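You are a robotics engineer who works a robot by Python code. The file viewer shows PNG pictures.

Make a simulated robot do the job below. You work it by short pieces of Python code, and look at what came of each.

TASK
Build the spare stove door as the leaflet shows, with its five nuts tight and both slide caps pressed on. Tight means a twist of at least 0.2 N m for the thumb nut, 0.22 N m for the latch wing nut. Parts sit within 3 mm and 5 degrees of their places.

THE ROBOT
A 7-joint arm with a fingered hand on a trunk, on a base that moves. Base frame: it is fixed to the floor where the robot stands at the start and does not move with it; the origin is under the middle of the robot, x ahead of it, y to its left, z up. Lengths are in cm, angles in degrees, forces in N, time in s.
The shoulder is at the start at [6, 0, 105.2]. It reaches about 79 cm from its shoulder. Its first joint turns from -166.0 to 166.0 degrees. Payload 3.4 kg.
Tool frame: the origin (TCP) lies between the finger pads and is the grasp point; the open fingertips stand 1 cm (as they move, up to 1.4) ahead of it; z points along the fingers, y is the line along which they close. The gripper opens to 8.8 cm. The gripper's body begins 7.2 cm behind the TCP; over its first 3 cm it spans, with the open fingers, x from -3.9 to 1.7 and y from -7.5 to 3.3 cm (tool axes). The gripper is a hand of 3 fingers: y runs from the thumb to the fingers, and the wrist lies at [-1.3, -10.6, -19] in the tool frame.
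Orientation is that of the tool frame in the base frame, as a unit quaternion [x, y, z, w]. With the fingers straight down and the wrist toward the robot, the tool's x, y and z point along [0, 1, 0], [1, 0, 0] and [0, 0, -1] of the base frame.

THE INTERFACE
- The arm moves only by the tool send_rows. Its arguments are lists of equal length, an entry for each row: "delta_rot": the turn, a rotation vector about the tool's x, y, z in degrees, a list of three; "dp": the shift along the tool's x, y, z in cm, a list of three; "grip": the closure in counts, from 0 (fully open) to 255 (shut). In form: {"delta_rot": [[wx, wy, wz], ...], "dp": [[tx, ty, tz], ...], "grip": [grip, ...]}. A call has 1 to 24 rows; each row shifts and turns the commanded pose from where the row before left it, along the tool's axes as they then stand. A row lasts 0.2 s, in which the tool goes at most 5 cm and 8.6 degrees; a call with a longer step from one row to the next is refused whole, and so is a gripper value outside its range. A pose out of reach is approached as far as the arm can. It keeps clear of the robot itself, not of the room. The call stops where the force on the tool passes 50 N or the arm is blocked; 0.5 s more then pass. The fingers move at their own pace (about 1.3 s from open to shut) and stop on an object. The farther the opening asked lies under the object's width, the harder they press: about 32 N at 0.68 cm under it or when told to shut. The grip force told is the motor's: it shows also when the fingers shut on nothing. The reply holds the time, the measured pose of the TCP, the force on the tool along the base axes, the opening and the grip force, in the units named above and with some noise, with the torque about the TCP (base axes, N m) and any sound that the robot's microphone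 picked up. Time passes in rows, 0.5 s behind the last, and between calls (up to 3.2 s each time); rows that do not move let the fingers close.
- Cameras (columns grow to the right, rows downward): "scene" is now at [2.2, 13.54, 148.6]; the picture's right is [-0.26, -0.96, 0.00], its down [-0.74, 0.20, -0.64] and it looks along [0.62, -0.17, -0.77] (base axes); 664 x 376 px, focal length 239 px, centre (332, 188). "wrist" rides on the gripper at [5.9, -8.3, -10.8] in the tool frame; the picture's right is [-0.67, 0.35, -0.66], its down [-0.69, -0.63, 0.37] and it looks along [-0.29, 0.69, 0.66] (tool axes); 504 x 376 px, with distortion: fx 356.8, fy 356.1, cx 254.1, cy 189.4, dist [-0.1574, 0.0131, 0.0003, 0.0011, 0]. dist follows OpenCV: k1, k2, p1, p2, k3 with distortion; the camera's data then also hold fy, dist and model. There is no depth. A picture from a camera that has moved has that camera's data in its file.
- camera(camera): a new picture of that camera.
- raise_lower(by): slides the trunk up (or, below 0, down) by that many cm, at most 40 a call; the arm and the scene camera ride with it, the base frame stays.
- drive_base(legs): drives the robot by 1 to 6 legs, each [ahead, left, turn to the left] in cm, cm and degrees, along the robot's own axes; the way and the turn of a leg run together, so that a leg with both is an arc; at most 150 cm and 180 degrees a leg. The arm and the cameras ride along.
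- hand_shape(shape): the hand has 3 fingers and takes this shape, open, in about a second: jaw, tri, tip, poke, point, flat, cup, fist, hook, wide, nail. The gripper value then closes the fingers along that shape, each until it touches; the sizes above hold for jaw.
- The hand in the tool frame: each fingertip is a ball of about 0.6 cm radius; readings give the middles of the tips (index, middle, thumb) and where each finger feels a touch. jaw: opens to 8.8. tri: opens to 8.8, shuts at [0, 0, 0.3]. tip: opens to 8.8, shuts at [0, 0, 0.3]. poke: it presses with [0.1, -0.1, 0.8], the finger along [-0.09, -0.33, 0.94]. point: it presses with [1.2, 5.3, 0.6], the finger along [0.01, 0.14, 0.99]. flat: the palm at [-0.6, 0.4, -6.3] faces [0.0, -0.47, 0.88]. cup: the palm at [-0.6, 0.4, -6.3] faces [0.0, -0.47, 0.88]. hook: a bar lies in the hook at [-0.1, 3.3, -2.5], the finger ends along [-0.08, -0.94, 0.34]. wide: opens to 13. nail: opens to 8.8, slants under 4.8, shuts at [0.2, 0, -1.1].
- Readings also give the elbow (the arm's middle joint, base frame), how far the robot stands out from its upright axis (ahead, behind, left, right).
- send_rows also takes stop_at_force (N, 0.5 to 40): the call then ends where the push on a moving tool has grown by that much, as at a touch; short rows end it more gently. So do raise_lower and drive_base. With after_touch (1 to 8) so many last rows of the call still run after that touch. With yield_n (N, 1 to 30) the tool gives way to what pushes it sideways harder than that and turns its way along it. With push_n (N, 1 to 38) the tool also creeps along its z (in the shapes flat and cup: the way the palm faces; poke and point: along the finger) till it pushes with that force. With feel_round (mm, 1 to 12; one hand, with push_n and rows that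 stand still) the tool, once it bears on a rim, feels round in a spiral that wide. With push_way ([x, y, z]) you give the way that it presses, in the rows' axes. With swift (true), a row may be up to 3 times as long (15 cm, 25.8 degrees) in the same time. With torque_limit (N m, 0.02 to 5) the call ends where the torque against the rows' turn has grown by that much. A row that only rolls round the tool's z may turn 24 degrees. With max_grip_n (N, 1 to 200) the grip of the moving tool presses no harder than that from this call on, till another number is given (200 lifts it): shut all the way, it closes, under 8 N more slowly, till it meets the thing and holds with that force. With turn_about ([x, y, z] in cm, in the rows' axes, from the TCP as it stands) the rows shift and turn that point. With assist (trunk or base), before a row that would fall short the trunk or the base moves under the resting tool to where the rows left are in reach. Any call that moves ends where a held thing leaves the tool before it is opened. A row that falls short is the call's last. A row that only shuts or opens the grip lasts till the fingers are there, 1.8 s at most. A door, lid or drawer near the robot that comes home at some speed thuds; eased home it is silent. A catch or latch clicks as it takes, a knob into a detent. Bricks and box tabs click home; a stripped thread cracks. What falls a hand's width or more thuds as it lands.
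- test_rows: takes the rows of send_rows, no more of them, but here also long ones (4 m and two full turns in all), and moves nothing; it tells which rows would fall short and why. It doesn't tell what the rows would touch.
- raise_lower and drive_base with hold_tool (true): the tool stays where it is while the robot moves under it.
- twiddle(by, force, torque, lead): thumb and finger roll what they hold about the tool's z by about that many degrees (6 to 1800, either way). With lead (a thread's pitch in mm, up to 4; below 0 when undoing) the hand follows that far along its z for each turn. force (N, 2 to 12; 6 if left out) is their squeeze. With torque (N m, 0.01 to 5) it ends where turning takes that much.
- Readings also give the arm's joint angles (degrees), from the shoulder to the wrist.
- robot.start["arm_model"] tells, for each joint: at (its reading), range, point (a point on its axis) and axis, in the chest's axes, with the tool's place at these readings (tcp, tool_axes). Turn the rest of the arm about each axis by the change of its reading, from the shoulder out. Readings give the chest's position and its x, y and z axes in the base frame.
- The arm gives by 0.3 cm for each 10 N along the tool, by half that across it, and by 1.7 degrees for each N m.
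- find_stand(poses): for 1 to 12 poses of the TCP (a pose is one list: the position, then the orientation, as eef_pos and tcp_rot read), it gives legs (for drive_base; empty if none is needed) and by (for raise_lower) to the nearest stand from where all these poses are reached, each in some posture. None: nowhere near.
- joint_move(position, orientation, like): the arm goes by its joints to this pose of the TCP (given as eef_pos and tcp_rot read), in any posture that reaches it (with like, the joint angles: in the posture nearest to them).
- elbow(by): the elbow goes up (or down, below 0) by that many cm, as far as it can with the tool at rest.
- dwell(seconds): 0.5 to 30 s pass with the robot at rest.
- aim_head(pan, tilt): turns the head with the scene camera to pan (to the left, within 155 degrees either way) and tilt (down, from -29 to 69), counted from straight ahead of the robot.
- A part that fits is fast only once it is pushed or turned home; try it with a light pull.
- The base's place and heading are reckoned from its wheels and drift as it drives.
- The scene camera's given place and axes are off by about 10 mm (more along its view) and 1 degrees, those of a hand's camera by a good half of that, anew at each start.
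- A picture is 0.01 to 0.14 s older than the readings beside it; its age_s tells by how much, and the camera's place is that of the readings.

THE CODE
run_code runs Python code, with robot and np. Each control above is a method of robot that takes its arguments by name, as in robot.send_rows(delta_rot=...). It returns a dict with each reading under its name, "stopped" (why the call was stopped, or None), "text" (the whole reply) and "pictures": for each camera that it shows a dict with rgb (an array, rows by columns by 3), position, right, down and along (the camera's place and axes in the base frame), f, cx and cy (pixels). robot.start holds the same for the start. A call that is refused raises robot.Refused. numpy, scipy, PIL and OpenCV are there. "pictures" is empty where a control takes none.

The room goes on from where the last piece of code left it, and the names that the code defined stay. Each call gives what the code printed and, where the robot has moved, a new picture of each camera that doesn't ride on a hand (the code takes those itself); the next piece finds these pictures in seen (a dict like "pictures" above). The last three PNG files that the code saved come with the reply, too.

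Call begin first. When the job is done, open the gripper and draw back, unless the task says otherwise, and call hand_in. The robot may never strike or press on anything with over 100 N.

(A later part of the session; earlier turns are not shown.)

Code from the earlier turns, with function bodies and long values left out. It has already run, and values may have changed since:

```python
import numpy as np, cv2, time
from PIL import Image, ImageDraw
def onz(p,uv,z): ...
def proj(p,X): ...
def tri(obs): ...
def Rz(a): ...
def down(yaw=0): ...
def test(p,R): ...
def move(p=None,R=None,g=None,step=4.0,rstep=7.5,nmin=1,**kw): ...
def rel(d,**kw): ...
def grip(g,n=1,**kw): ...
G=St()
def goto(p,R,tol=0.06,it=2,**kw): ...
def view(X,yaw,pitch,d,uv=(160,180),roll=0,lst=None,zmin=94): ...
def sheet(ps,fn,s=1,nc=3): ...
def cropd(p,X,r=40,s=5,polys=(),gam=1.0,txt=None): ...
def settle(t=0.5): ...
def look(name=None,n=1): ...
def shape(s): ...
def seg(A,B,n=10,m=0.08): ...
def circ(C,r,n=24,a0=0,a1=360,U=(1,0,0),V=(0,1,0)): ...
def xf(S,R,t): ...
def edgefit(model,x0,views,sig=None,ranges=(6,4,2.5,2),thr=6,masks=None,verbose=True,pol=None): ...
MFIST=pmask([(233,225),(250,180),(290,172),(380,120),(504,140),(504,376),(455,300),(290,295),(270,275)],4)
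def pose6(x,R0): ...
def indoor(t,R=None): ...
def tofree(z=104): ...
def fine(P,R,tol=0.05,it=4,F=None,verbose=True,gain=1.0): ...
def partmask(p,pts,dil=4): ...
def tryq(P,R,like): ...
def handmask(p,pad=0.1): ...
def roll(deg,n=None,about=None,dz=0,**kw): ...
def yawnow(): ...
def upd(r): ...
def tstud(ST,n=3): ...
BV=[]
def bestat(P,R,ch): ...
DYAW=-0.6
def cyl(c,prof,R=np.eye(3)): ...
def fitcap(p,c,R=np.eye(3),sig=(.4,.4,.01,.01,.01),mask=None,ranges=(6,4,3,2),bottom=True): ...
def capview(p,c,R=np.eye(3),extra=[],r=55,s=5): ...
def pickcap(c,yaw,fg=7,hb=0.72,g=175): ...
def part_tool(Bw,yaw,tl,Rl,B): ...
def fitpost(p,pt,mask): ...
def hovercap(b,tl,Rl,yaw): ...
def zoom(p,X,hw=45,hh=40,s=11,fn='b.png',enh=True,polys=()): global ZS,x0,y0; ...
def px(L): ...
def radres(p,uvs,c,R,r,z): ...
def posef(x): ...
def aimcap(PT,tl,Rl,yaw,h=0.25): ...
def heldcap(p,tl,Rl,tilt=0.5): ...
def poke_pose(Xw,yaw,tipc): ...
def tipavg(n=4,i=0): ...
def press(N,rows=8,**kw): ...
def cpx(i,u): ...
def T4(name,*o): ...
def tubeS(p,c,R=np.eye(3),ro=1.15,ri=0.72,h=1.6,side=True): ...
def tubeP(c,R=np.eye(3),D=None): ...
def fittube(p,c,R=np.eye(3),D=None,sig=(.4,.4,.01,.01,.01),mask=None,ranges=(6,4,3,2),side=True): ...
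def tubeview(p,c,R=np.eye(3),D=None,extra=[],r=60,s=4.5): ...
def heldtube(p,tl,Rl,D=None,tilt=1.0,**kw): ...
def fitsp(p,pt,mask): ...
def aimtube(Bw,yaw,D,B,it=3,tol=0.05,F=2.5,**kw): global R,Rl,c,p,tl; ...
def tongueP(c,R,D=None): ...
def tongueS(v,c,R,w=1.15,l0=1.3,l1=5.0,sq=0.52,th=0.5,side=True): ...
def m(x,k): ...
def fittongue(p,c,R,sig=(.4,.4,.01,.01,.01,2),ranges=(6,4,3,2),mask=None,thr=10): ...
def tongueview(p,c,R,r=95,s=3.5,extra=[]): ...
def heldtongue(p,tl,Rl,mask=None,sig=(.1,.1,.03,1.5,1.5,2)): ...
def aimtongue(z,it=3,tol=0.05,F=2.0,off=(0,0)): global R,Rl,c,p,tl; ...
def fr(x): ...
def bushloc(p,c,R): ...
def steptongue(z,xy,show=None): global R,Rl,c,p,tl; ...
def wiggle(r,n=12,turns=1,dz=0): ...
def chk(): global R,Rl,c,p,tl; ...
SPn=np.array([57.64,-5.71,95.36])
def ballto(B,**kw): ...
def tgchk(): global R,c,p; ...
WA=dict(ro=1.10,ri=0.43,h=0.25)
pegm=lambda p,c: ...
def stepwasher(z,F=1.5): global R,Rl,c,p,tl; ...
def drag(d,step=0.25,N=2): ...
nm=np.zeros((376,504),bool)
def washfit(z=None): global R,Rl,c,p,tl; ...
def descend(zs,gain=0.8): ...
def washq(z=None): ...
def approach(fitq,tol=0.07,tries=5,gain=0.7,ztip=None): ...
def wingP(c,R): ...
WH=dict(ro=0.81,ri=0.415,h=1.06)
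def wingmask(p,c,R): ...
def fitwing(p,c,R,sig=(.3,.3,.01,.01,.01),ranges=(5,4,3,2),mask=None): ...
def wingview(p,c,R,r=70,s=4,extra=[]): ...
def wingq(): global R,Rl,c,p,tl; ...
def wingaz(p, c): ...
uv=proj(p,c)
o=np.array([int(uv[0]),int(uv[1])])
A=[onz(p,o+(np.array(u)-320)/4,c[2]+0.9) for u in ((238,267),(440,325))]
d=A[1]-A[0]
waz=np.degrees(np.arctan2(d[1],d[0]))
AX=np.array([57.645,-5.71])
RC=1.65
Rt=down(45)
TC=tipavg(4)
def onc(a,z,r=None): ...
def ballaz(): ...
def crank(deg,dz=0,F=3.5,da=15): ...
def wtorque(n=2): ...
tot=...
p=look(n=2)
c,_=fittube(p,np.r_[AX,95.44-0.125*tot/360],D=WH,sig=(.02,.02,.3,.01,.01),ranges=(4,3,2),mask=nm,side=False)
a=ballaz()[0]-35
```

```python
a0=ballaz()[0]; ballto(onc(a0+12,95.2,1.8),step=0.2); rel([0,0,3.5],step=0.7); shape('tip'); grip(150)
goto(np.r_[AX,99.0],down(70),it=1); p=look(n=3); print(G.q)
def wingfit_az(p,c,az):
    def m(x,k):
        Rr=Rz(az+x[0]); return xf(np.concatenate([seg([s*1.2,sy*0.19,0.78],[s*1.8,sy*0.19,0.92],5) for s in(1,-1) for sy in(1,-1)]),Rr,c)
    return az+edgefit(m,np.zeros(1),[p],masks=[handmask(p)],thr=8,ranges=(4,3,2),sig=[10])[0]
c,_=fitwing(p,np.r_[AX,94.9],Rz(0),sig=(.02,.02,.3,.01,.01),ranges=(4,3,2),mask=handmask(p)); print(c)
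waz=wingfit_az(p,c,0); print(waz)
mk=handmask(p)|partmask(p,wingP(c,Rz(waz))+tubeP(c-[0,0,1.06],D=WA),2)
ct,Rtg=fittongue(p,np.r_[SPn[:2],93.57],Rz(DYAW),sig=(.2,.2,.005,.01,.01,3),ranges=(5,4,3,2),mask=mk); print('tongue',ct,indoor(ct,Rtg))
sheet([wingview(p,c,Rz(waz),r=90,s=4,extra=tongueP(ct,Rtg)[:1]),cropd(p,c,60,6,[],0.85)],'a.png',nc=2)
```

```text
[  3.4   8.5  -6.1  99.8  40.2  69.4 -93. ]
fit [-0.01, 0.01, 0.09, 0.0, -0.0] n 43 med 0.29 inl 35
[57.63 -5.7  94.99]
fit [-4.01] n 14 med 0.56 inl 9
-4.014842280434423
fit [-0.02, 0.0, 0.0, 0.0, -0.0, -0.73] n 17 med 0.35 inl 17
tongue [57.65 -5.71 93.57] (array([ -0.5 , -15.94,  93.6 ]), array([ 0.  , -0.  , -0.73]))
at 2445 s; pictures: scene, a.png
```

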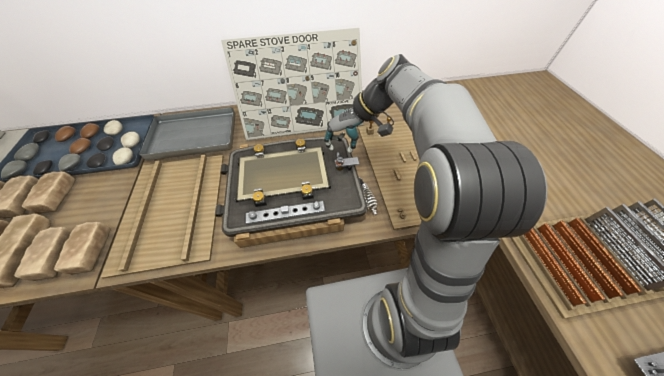

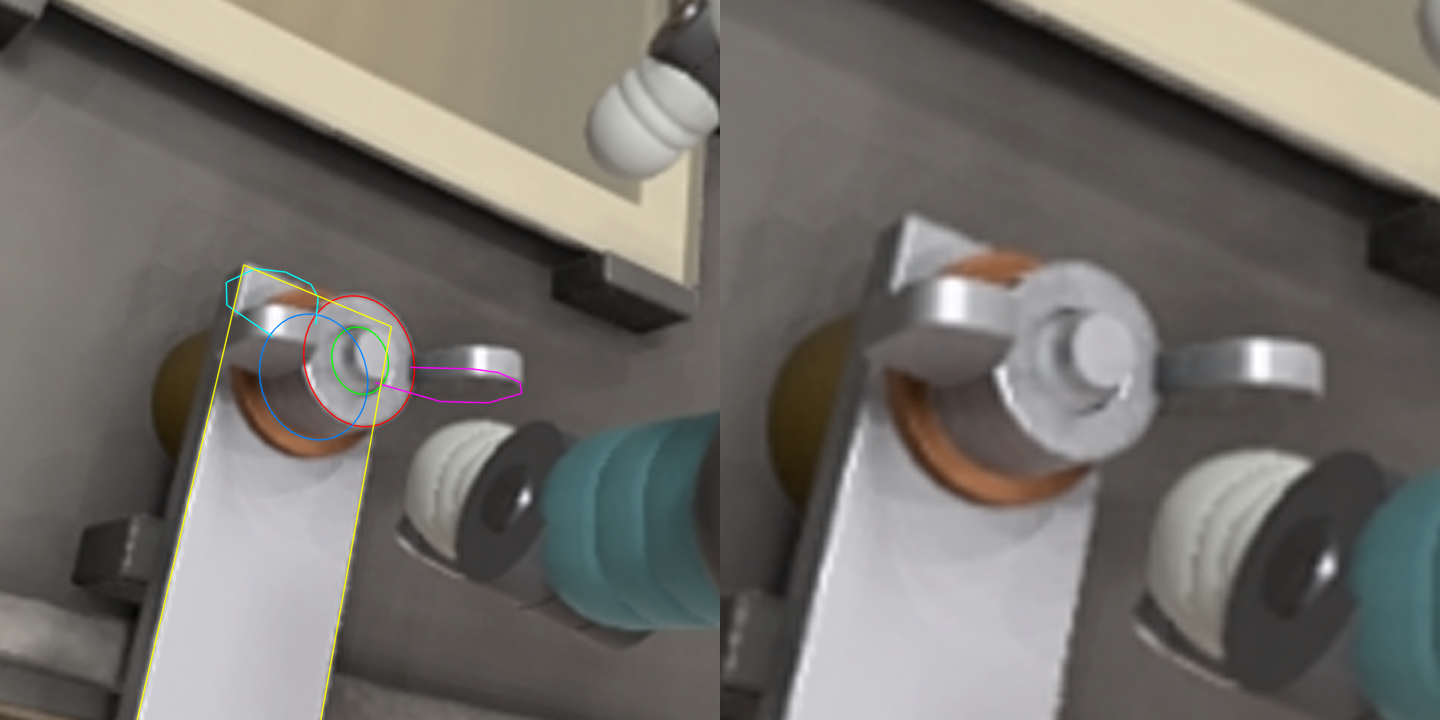

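```python
def azclick(p,c,us,ctr,s):
    uv=proj(p,c); o=np.array([int(uv[0]),int(uv[1])])
    A=[onz(p,o+(np.array(u)-ctr)/s,c[2]+0.9) for u in us]; d=A[1]-A[0]; return np.degrees(np.arctan2(d[1],d[0]))
waz=azclick(p,c,((275,318),(484,362)),360,4); print(waz)
grip(186); settle(); ti,tt=tipavg(3,0),tipavg(3,2); print(ti,tt,G.r['finger_gap'])
MIDT=(ti+tt)/2
yw=waz+52; Rt=down(yw); P=np.r_[AX,95.22]-Rt@MIDT
goto(P+[0,0,2.2],Rt,it=1); r=move(P,Rt,step=0.3,stop_at_force=2); settle(); fine(P,Rt,it=2,tol=0.07)
AXP=np.r_[AX,95.2]
def wingturn(target,step=6,yawmin=-40):
    mx=0
    while yawnow()-step>=yawmin:
        roll(step,about=G.R.T@(AXP-G.p)); t,F=tstud(AXP); mx=max(mx,t)
        print(round(yawnow(),1),round(t,3),F.round(1),G.r['fingertips'][0],G.r['fingertips'][2])
        if t>=target or np.linalg.norm(F)>14 or t<mx-0.1: break
wingturn(0.15); print(G.q)
p=look(n=2); Image.fromarray(cropd(p,AXP,90,4,[],0.85)).save('a.png')
```

```text
7.899932685799064
[-0.01  1.9   0.48] [ 0.01 -1.72  0.29] 2.17
fine 1 err [-0.09  0.03 -0.05] 0.26
53.9 -0.006 [-0.2 -0.2 -0.1] [-0.01, 1.9, 0.48] [0.01, -1.72, 0.29]
48.0 0.01 [-0.2 -0.1  0.1] [-0.01, 1.9, 0.48] [0.01, -1.72, 0.29]
42.0 0.007 [ 0.1 -0.3 -0.2] [-0.01, 1.9, 0.48] [0.01, -1.72, 0.29]
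36.0 0.007 [-0.1 -0.6 -0.1] [-0.01, 1.9, 0.48] [-0.04, -1.92, 0.28]
30.1 0.031 [-0.6 -1.4 -0. ] [0.05, 1.5, 0.33] [-0.15, -1.68, 0.25]
24.2 0.087 [ 0.4 -0.6  0.7] [0.13, 1.49, 0.29] [-0.31, -1.76, 0.12]
18.3 0.111 [-0.9  0.6  0.2] [0.13, 1.7, 0.32] [-0.4, -1.79, 0.23]
12.1 0.137 [-0.4  1.4 -0.1] [0.13, 1.7, 0.32] [-0.4, -1.79, 0.23]
6.3 0.131 [-0.5 -0.7 -1.5] [0.13, 1.7, 0.32] [-0.4, -1.79, 0.23]
0.3 0.178 [-1.7  1.8 -0.6] [0.13, 1.7, 0.32] [-0.38, -1.91, 0.24]
[  7.3  -7.4  13.1 124.4  -5.2  25.6  10.5]
at 2482 s; pictures: scene, a.png
```

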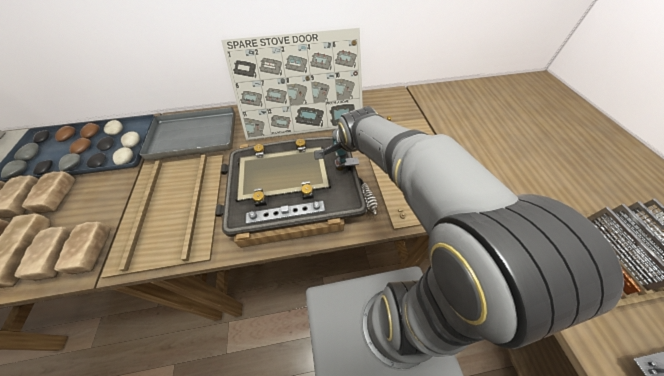

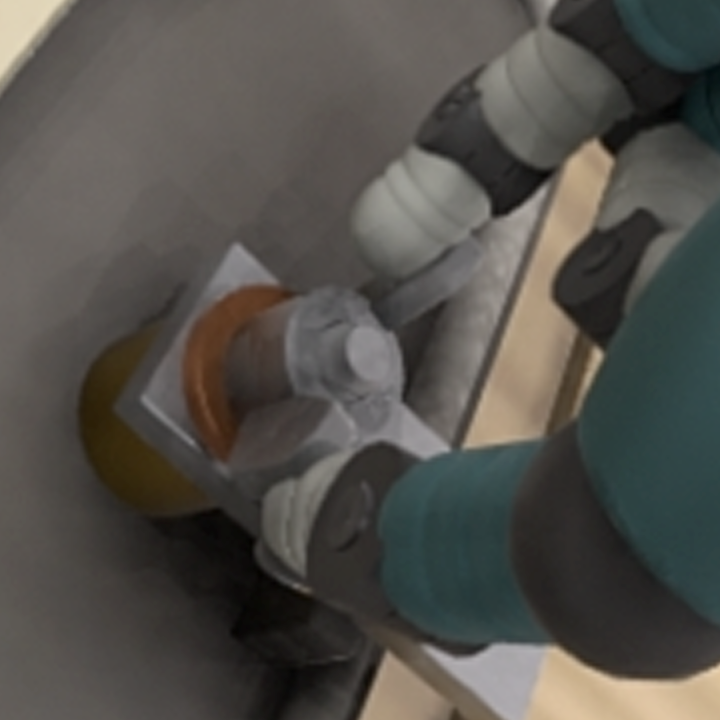

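```python
print(test(G.p,down(-45))[:60])
wingturn(0.28,step=5,yawmin=-46); print(G.q,G.r['elbow'])
p=look(n=2); Image.fromarray(cropd(p,AXP,90,4,[],0.85)).save('a.png')
```

```text
every row is in reach
fingertips at the last pose, as now be
-4.7 0.18 [-1.2  1.3 -1.9] [0.13, 1.7, 0.32] [-0.38, -1.91, 0.24]
-9.8 0.197 [-0.2  1.3 -2.1] [0.17, 1.58, 0.3] [-0.55, -1.82, 0.13]
-14.7 0.209 [-0.3  1.   0.4] [0.17, 1.58, 0.3] [-0.55, -1.82, 0.13]
-19.5 0.237 [ 1.6  3.  -0.1] [0.11, 1.76, 0.32] [-0.55, -1.82, 0.13]
-24.5 0.231 [0.5 1.2 0.4] [0.12, 1.6, 0.26] [-0.59, -1.87, 0.22]
-29.5 0.249 [0.1 1.3 0.7] [0.12, 1.6, 0.26] [-0.6, -1.89, 0.15]
-34.6 0.253 [1.5 1.2 1. ] [0.05, 1.6, 0.3] [-0.6, -1.89, 0.15]
-39.5 0.246 [1.7 1.6 0.9] [0.25, 1.63, 0.39] [-0.57, -1.81, 0.23]
-44.6 0.307 [2.7 3.6 0.8] [0.25, 1.63, 0.39] [-0.55, -1.85, 0.18]
[ 11.1   1.6  31.1 115.1 -43.5  54.3  88.5] [21.81, -9.56, 125.36]
at 2505 s; pictures: scene, a.png
```

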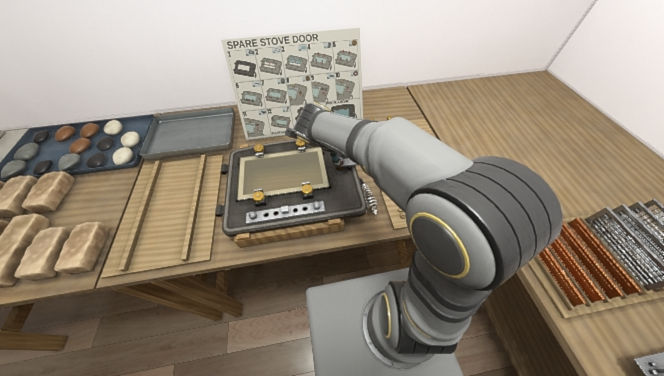

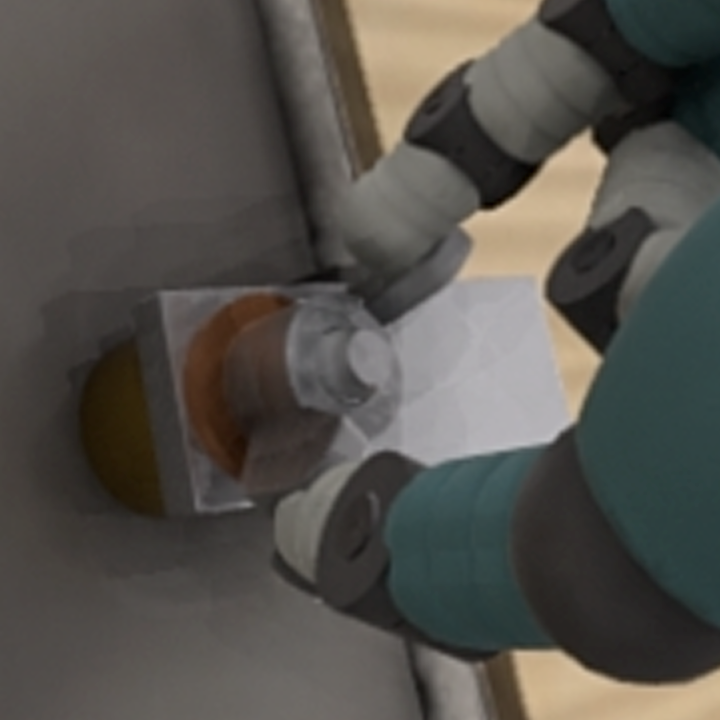

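```python
for k in range(2):
    roll(4,about=G.R.T@(AXP-G.p)); t,F=tstud(AXP,5); print(round(yawnow(),1),round(t,3),F.round(1))
roll(-24,about=G.R.T@(AXP-G.p)); t,F=tstud(AXP,5); print('free',round(t,3),F.round(1))
rel([0,0,4],step=0.6); grip(150); goto(np.r_[AX,100.0],down(0),it=1); goto(np.r_[AX,99.0],down(60),it=1); p=look(n=3); print(G.q)
c,_=fitwing(p,np.r_[AX,94.95],Rz(-75),sig=(.02,.02,.3,.01,.01),ranges=(4,3,2),mask=handmask(p)); print(c)
mk=handmask(p)|partmask(p,wingP(c,Rz(-75))+tubeP(c-[0,0,1.06],D=WA),2)
ct,Rtg=fittongue(p,np.r_[SPn[:2],93.57],Rz(DYAW),sig=(.2,.2,.005,.01,.01,3),ranges=(5,4,3,2),mask=mk); print('tongue',ct,indoor(ct,Rtg))
sheet([cropd(p,c-[0,1,1],100,3.6,tongueP(ct,Rtg)[:1],0.85),cropd(p,c,60,6,[],0.85)],'a.png',nc=2)
```

```text
-48.6 0.307 [2.5 3.3 0.9]
-52.3 0.335 [2.5 3.5 0.2]
free -0.006 [ 0.1 -0.2 -0.1]
[ -1.1   4.5 -10.  105.1  40.5  61.7 -85.2]
fit [-0.0, -0.0, -0.02, 0.0, -0.0] n 46 med 0.25 inl 41
[57.64 -5.71 94.93]
fit [-0.07, 0.02, 0.0, 0.0, -0.0, -1.46] n 18 med 0.27 inl 18
tongue [57.63 -5.69 93.57] (array([ -0.52, -15.92,  93.6 ]), array([ 0.  , -0.  , -1.46]))
at 2524 s; pictures: scene, a.png
```

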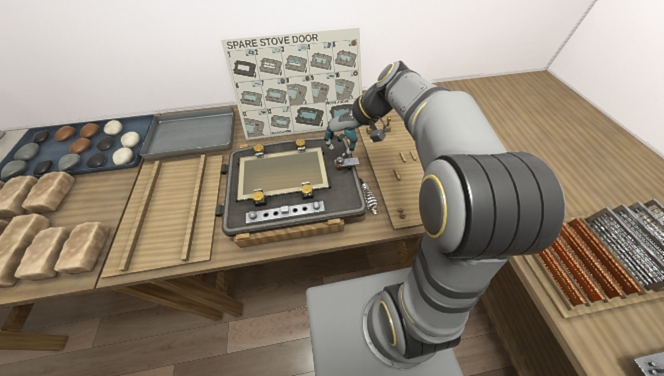

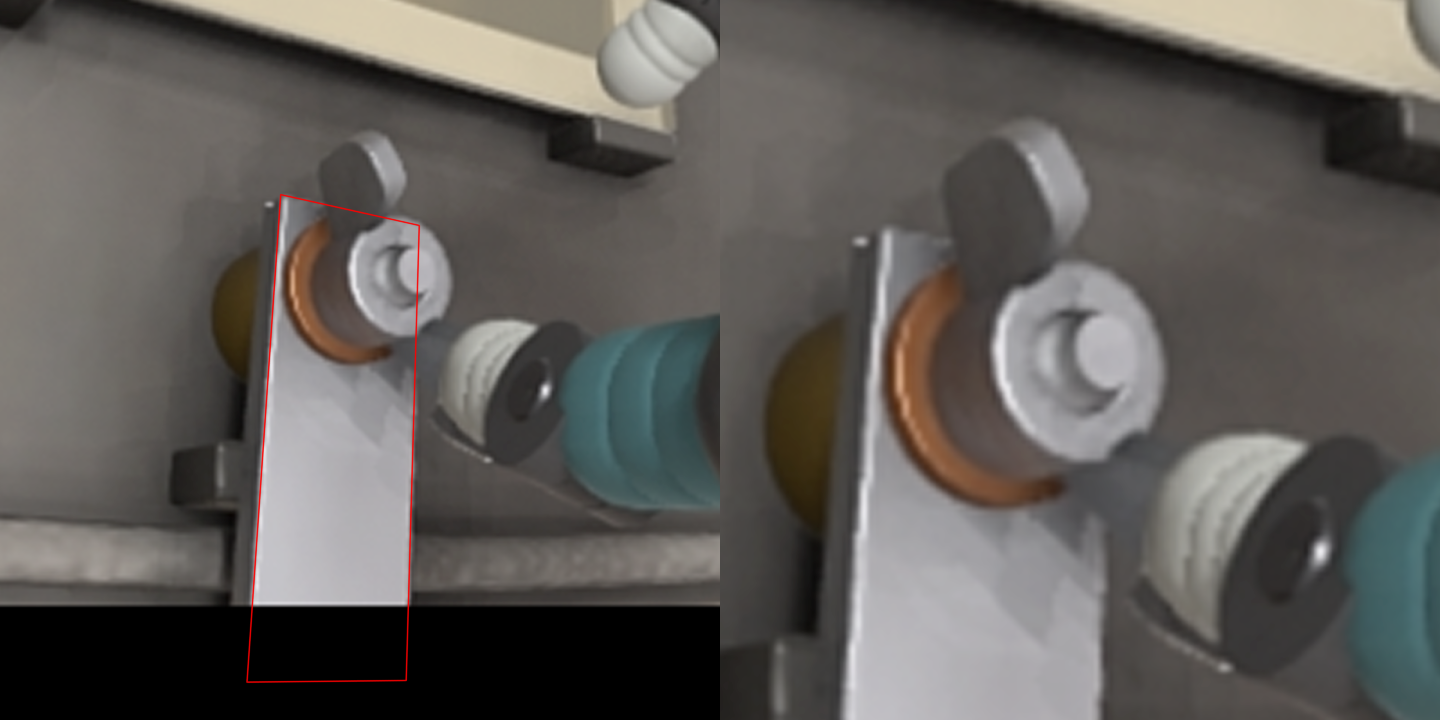

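```python
tofree(104); shape('fist')
PV=[]; pc=np.array([76.7,-25.7,88.8])
move([66,-22,103],down(0),step=3)
view(pc,0,-10,20,uv=(160,190),lst=PV,zmin=92.5)
view(pc,-45,0,20,uv=(160,190),lst=PV,zmin=92.5)
view(pc,25,-5,21,uv=(160,190),lst=PV,zmin=92.5)
view(pc,-80,0,21,uv=(160,190),lst=PV,zmin=92.5)
sheet([cropd(v,pc,100,3.7,[],0.85) for v in PV],'a.png',nc=2)
```

```text
0 [ 76.7 -25.7  88.8] 0 -10 [ 72.57 -29.04  93.6 ] [19.4, 29.5, -8.9, 85.7, 49.5, 29.2, -61.1]
1 [ 76.7 -25.7  88.8] -45 0 [ 71.63 -26.48  94.26] [-23.4, 39.9, -53.3, 80.2, 18.6, 40.1, 21.9]
2 [ 76.7 -25.7  88.8] 25 -5 [ 74.4  -30.77  94.49] [27.9, 49.1, -5.7, 49.9, 44.0, 61.8, -70.1]
3 [ 76.7 -25.7  88.8] -80 0 [ 72.45 -22.56  95.08] [-26.3, 57.0, -63.6, 57.1, 15.7, 70.6, 64.0]
at 2542 s; pictures: scene, a.png
```

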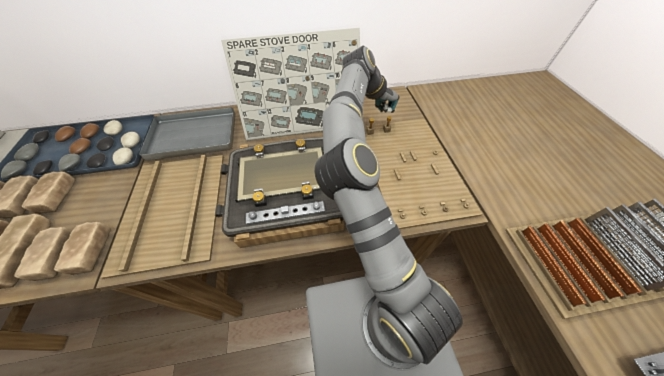

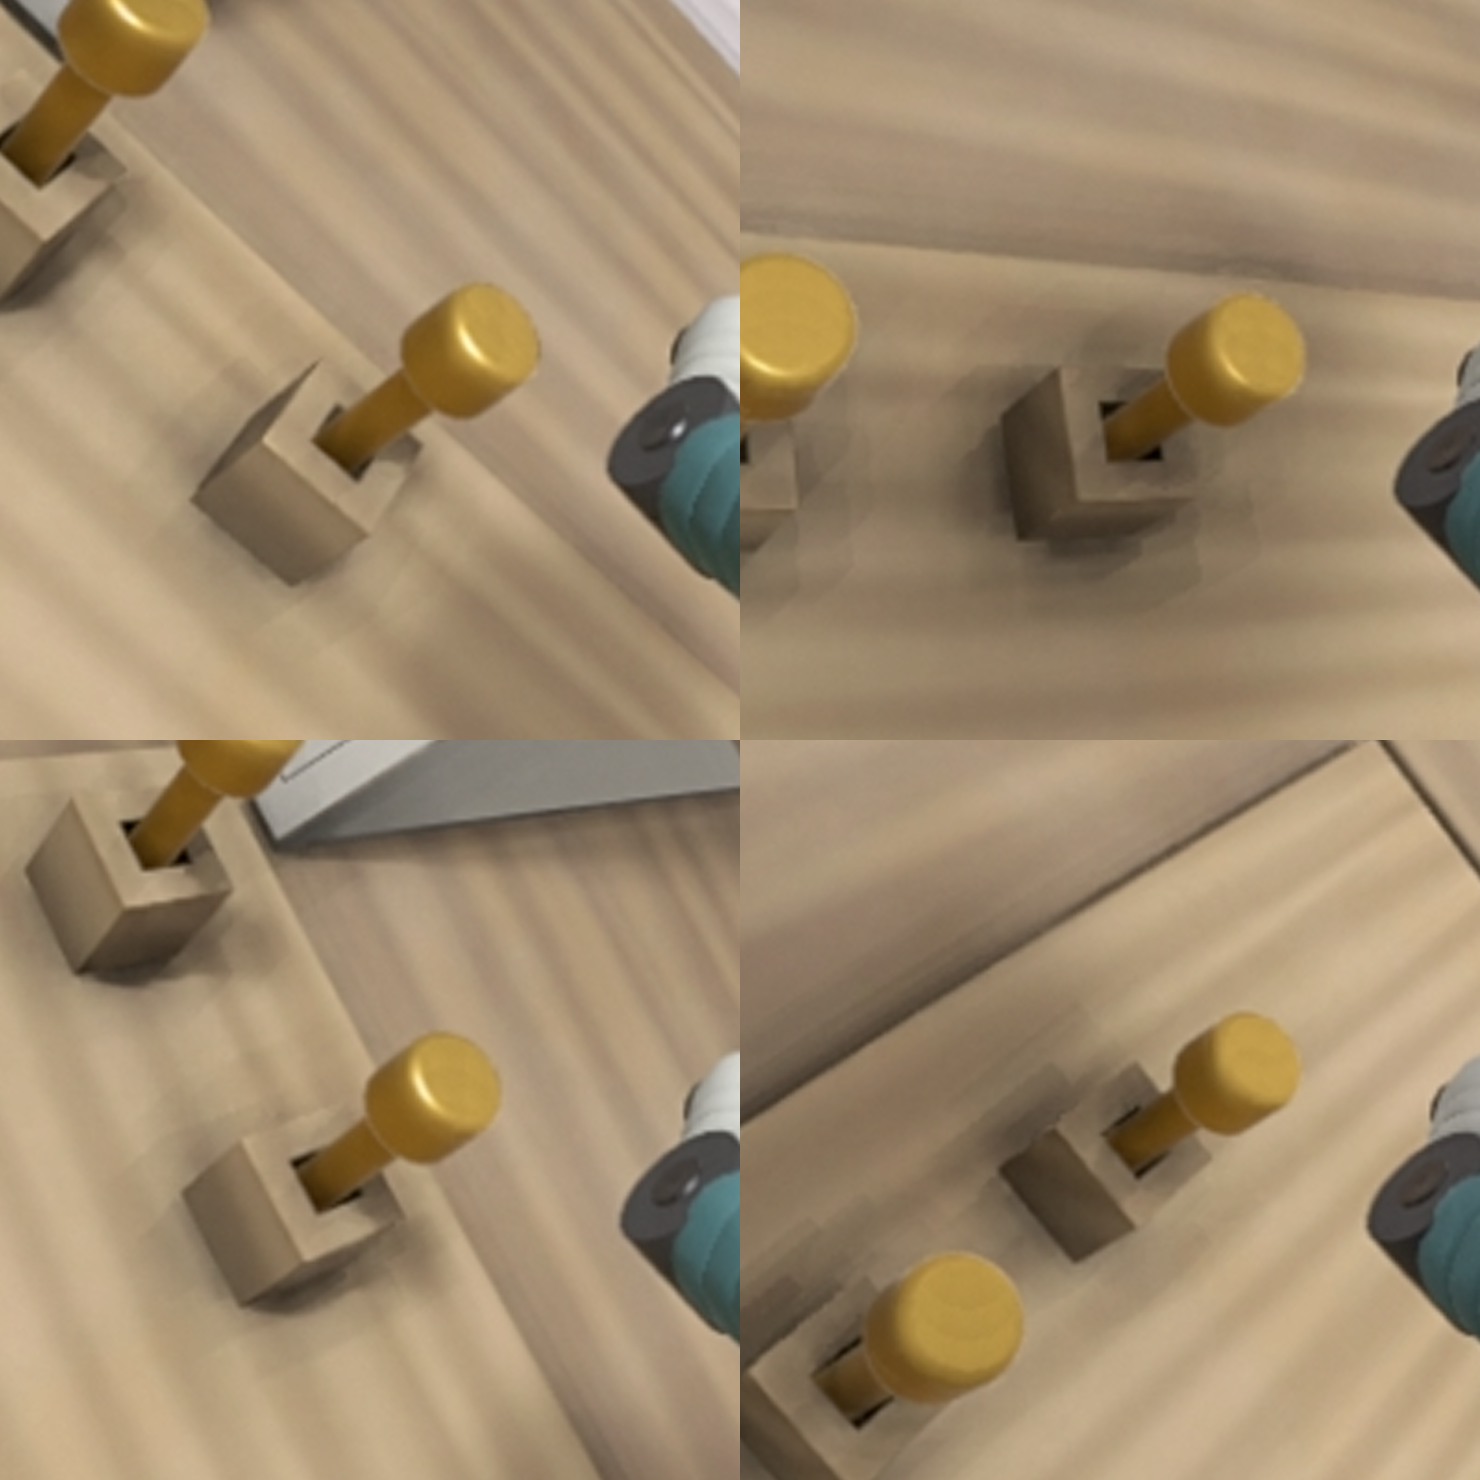

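```python
def cp(i,u):
    uv=proj(PV[i],pc); ox,oy=(i%2)*740,(i//2)*740
    return (PV[i],np.array([int(uv[0]),int(uv[1])])+(np.array(u)-[ox+370,oy+370])/3.7)
def T5(name,*o):
    r=tri([cp(i,u) for i,u in o]); print(name,r[0],r[1]); return r[0]
t2=T5('top2',(0,(494,332)),(1,(1256,348)),(2,(453,1083)),(3,(1254,1060)))
t1=T5('top1',(1,(787,316)),(3,(958,1318)))
k1=T5('blk2 corner',(0,(262,440)),(1,(1077,499)),(2,(243,1143)),(3,(1134,1226)))
k2=T5('hole2 corner',(0,(313,441)),(1,(1108,461)),(2,(290,1160)),(3,(1138,1178)))
k3=T5('hole2 corner b',(0,(358,480)),(1,(1162,458)),(2,(320,1212)))
def pinS(p,c,R,rh=0.8,hh=1.4,rs=0.38,L=5.0,Lvis=3.3,tip=False):
    # c: centre of the head's top; local z from tip to head
    v=R.T@(p['position']-c); az=np.arctan2(v[1],v[0]); S=[]
    n=np.array([-np.sin(az),np.cos(az),0]); el=np.arctan2(v[2],np.hypot(v[0],v[1])); azd=np.degrees(az)
    hid=max(0,(rh-rs*0)*np.tan(el)) if el>0 else 0
    for s in(1,-1):
        S.append(seg(s*rh*n+[0,0,-0.3],s*rh*n+[0,0,-hh+0.15],4))
        S.append(seg(s*rs*n+[0,0,-hh-min(hid,1.2)-0.1],s*rs*n+[0,0,-Lvis],10))
    S.append(circ([0,0,-0.12],rh-0.06,10,azd+110,azd+250))
    S.append(circ([0,0,-hh+0.03],rh-0.02,10,azd-75,azd+75))
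    return xf(np.concatenate(S),R,c)
def pinP(c,R,D=None):
    D=D or PN; return cyl(c,[(D['rh']-0.25,0),(D['rh'],-0.25),(D['rh'],-D['hh']),(D['rs'],-D['hh']),(D['rs'],-D['L'])],R)
PINS={}
for nme,t,vs in (('2',t2,PV),('1',t1,[PV[1],PV[3],PV[0],PV[2],BV[2],BV[5]])):
    def m(x,k): return pinS(vs[k],t+x[:3],pose6(np.r_[0,0,0,x[3],x[4],0],np.eye(3)),0.8+x[5],1.4+x[6],0.38+x[7],Lvis=3.0)
    x=edgefit(m,np.zeros(8),vs,masks=[MFIST]*len(vs),thr=10,ranges=(5,4,3,2),sig=[.3,.3,.3,3,3,.1,.2,.1])
    PINS[nme]=(t+x[:3],pose6(np.r_[0,0,0,x[3],x[4],0],np.eye(3))); PN=dict(rh=0.8+x[5],hh=1.4+x[6],rs=0.38+x[7],L=t[2]+x[2]-85.9); print(PINS[nme][0],PINS[nme][1][:,2],PN)
sheet([cropd(v,pc,100,3.7,pinP(*PINS['2'])+pinP(*PINS['1']),0.85) for v in PV],'a.png',nc=2)
```

```text
top2 [ 76.01 -26.24  91.47] [1.4, 1.1, 1.5, 1.0]
top1 [ 76.1  -20.22  91.48] [0.5, 0.5]
blk2 corner [ 75.02 -25.23  87.94] [1.7, 0.6, 1.3, 0.9]
hole2 corner [ 75.54 -25.78  88.07] [0.9, 0.4, 1.3, 1.1]
hole2 corner b [ 75.54 -26.66  88.08] [1.0, 1.0, 1.0]
fit [0.0, -0.04, 0.23, 0.26, 0.15, -0.03, -0.06, -0.03] n 192 med 0.52 inl 143
[ 76.01 -26.28  91.7 ] [ 0. -0.  1.] {'rh': np.float64(0.769085442817931), 'hh': np.float64(1.3354662031290503), 'rs': np.float64(0.3549624901685166), 'L': np.float64(5.8048724261380755)}
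fit [-0.06, 0.02, 0.26, 1.68, -0.31, -0.03, -0.02, 0.02] n 268 med 0.6 inl 196
[ 76.04 -20.21  91.74] [-0.01 -0.03  1.  ] {'rh': np.float64(0.7663546210275154), 'hh': np.float64(1.3783679391309929), 'rs': np.float64(0.39861704602419584), 'L': np.float64(5.835120106578884)}
at 2542 s; pictures: a.png
```

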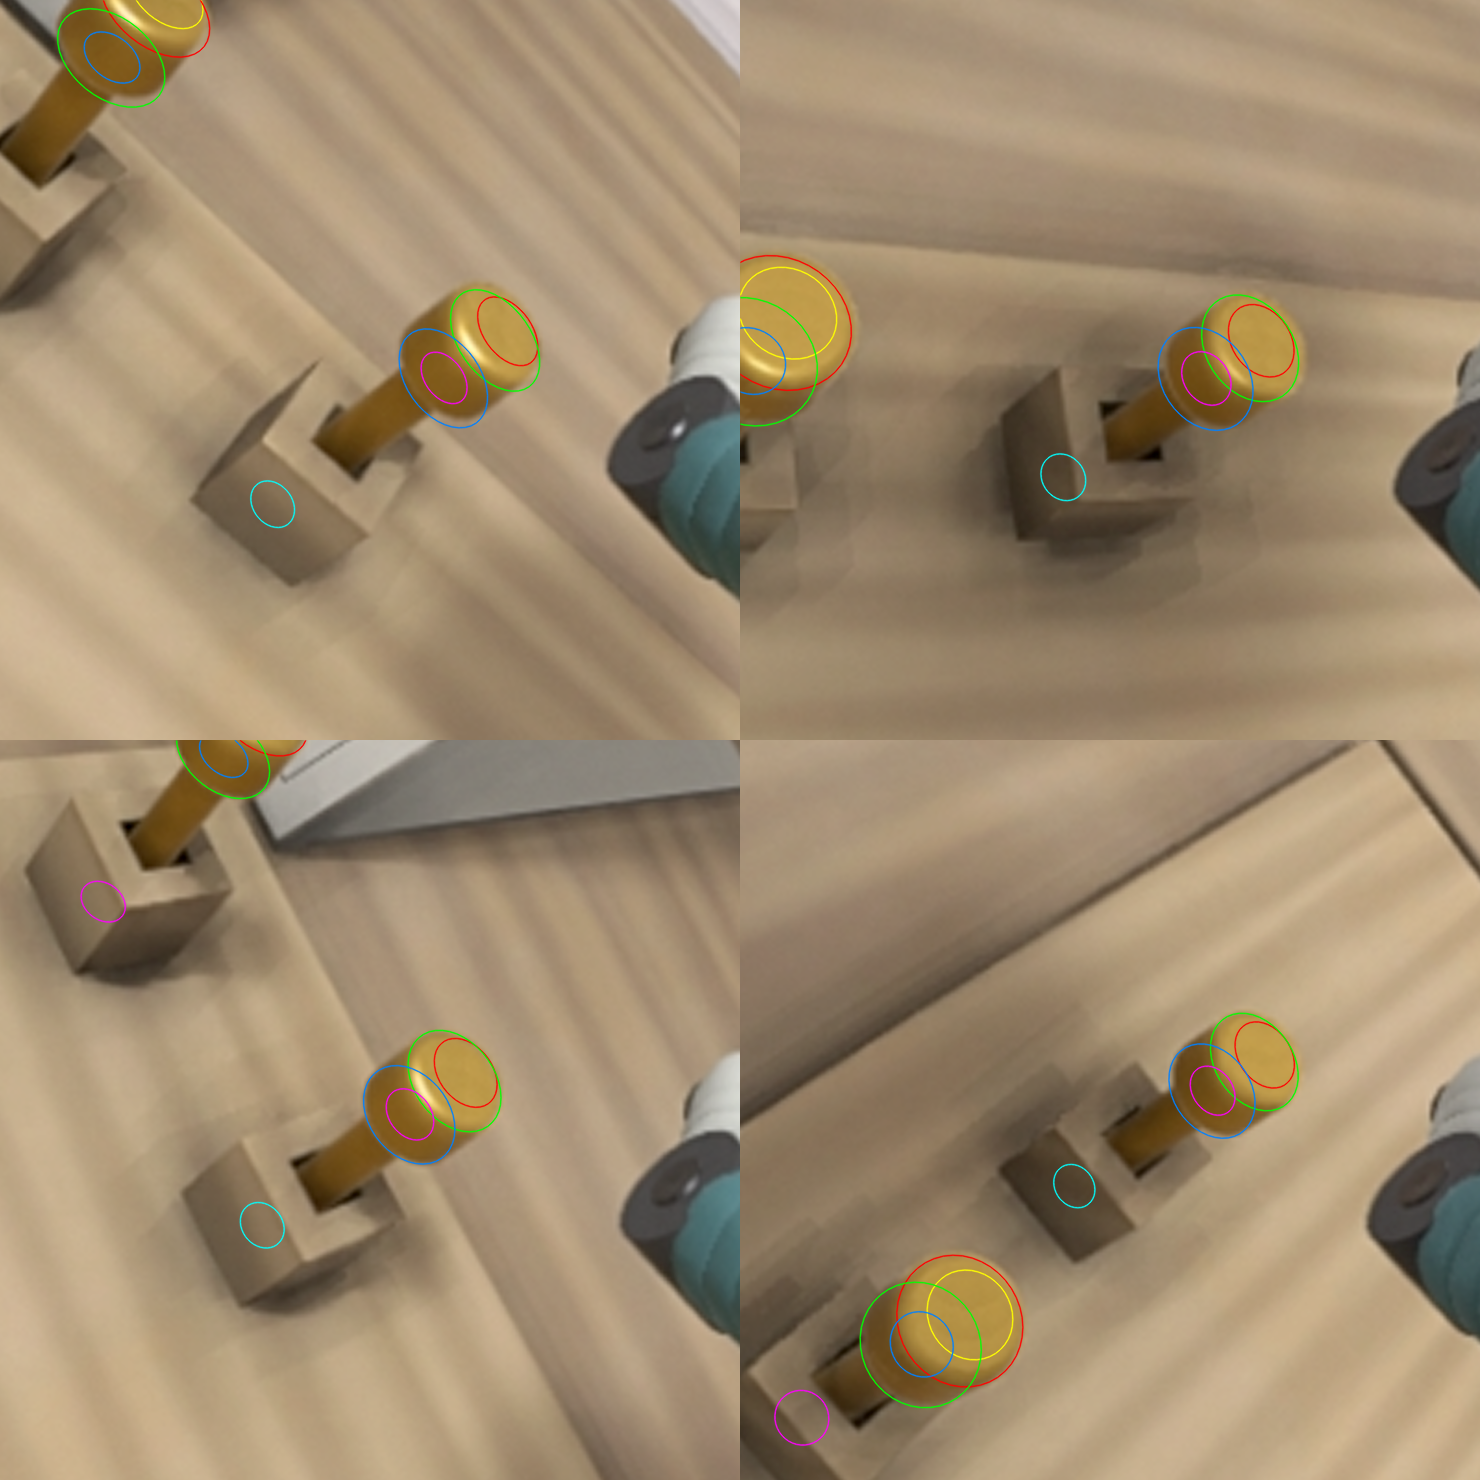

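```python
PINS={'2':np.array([76.02,-26.27,91.7]),'1':np.array([76.05,-20.22,91.7])}; PN=dict(rh=0.78,hh=1.3,rs=0.39,L=5.8)
tofree(106); r=upd(robot.raise_lower(by=6)); 
tryq(np.array([55,-12,112.]),down(-20),np.array([0,5,0,100,-10,40,20.]))
r=upd(robot.drive_base(legs=[[0,31,0]])); print(r['robot x, y, heading'],r['stopped'],G.p,r['stands out'])
r=upd(robot.aim_head(pan=5,tilt=55))
```

```text
(chest moved) [ 0.04 -0.    6.  ]
want [  3. -18.   3. 114. -16.  49.  28.] 0.0
p [ 55.18 -12.05 111.98] | ft_force: [0.6, -0.1, -0.3] | torque: [0.04, 0.01, 0.01] | finger_gap: 0.02 | finger_force: 0.1 | fingertips: [[0.51, -0.54, -4.91], [-0.79, -0.64, -4.75], [1.58, 1.52, -1.56]] | joint angles: [2.3, -17.4, 3.1, 114.4, -16.0, 48.9, 28.5]
(chest moved) [-0.44 31.26  0.05]
[11.67, 20.63, 0.5] None [ 54.7   19.   112.07] [46.6, 26.4, 27.9, 27.8]
at 2552 s; pictures: scene
```

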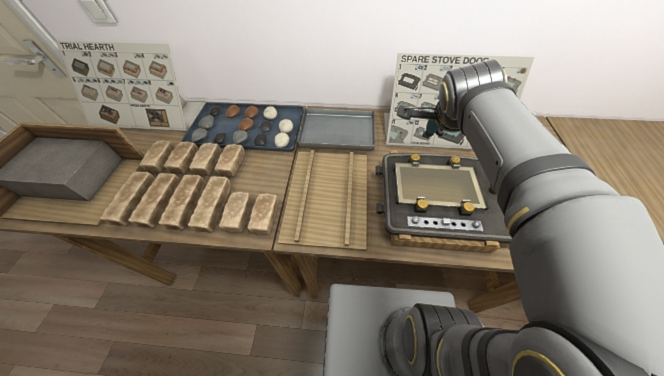

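```python
HV=[]; L1=np.array([50.5,28.5,90.8]); L2=np.array([65.5,28.3,90.8])
move([55,30,104],down(-45),step=3); print(G.q)
view((L1+L2)/2,-45,0,27,uv=(170,170),lst=HV,zmin=97)
view(L2,-45,0,22,uv=(160,180),lst=HV,zmin=96)
view(L2+[1,0,0],-100,0,21,uv=(160,180),lst=HV,zmin=96)
view(L1+[1,0,0],-100,0,21,uv=(160,180),lst=HV,zmin=96)
view(L1+[1,0,0],-130,0,21,uv=(160,180),lst=HV,zmin=96)
view(L1,-55,15,21,uv=(160,180),lst=HV,zmin=96)
sheet([v['rgb'] for v in HV],'a.png',nc=3)
```

```text
[  2.1  -1.4  29.8 113.3 -39.8  62.4  90.4]
0 [58.  28.4 90.8] -45 0 [ 49.71  32.08 101.19] [-1.6, -7.1, 33.3, 123.8, -37.8, 61.2, 98.6]
1 [65.5 28.3 90.8] -45 0 [59.38 28.88 97.36] [2.3, 12.8, 28.0, 111.4, -51.8, 55.4, 100.1]
2 [66.5 28.3 90.8] -100 0 [63.38 33.16 96.9 ] [-15.1, 47.0, 19.9, 60.5, -41.3, 101.0, 134.7]
3 [51.5 28.5 90.8] -100 0 [48.07 32.82 96.74] [-12.5, 17.7, 26.4, 106.5, -30.3, 89.1, 149.5]
4 [51.5 28.5 90.8] -130 0 [51.24 34.33 96.84] [-12.1, 31.8, 23.3, 86.0, -20.7, 101.2, 168.9]
5 [50.5 28.5 90.8] -55 15 [45.8  28.24 97.61] [-1.2, -12.7, 21.1, 132.6, -20.2, 55.8, 88.7]
at 2567 s; pictures: scene, a.png
```

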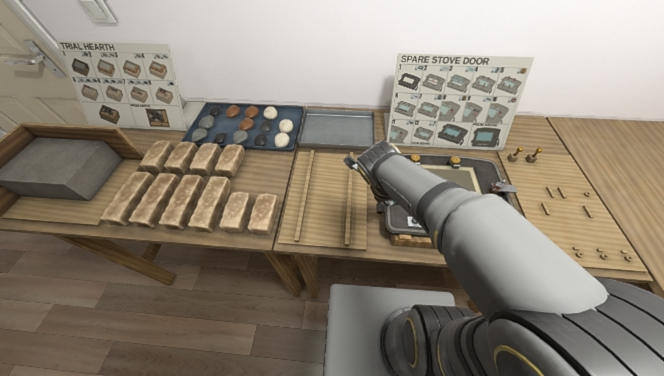

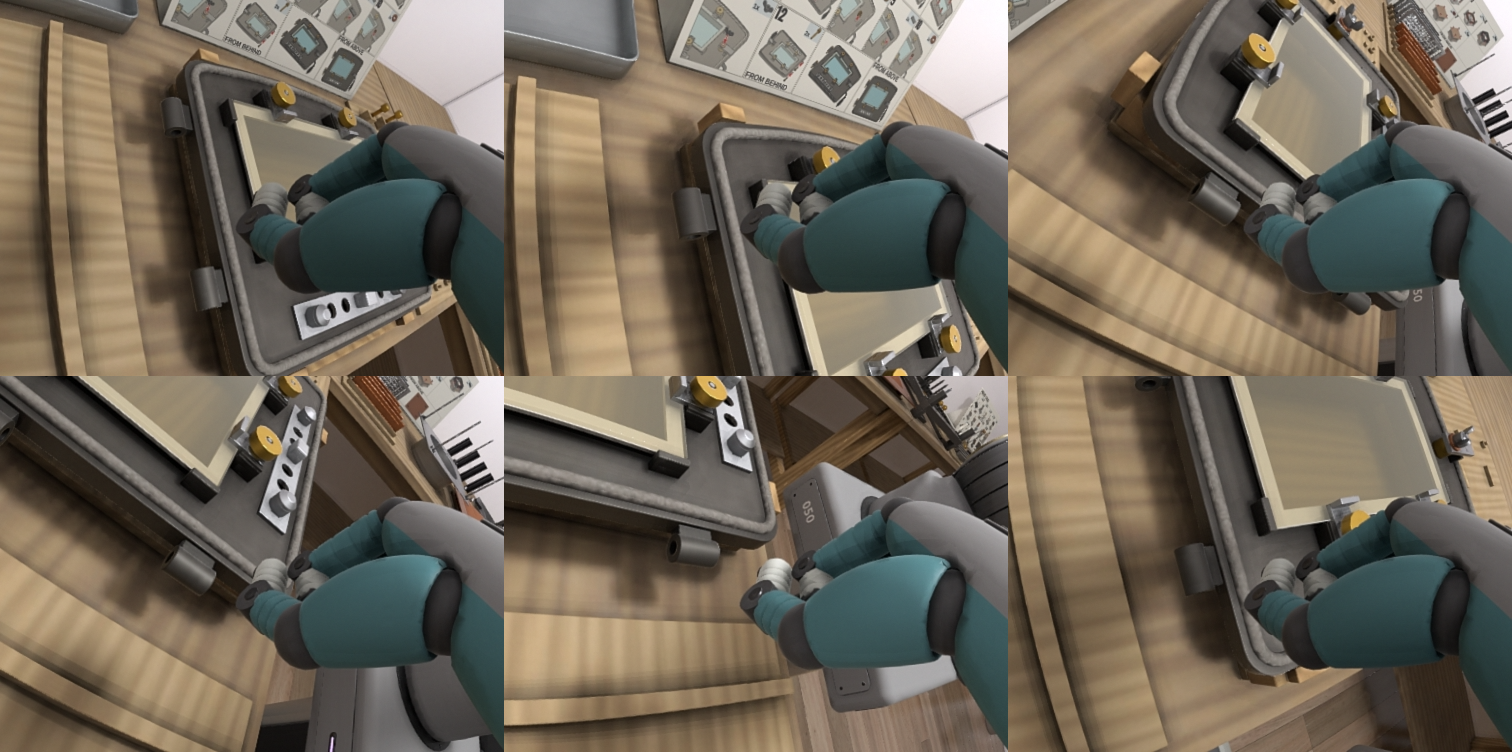

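```python
view(L1+[2,0,0],-100,0,22,uv=(270,60) if False else (200,330),lst=HV,zmin=95)
move(np.array([58,32,96.5]),down(-100),step=2); upd(robot.dwell(seconds=0.5)); HV.append(look(n=3)); print(G.q)
move(np.array([60,30,99]),down(-60),step=2)
LF=[]; view([81.5,12,91],-25,-10,22,uv=(190,150),lst=LF,zmin=97)
if not LF: view([81.5,12,91],-30,0,24,uv=(200,130),lst=LF,zmin=97)
sheet([v['rgb'] for v in HV[-2:]],'a.png',nc=2,s=1.5)
Image.fromarray(cv2.resize(LF[0]['rgb'][:300,:400],None,fx=3.5,fy=3.5,interpolation=cv2.INTER_CUBIC)).save('b.png')
```

```text
6 [52.5 28.5 90.8] -100 0 [55.73 27.26 98.54] [-5.5, 23.8, 22.3, 94.0, -36.9, 90.4, 137.0]
[-11.6  34.1  22.2  83.  -38.   93.5 141. ]
low [73.13 11.61 94.96]
low [71.6  12.87 96.66]
Traceback (most recent call last):
  File "code245", line 7, in <module>
    Image.fromarray(cv2.resize(LF[0]['rgb'][:300,:400],None,fx=3.5,fy=3.5,interpolation=cv2.INTER_CUBIC)).save('b.png')
                               ~~^^^
IndexError: list index out of range
at 2575 s; pictures: scene, a.png
```

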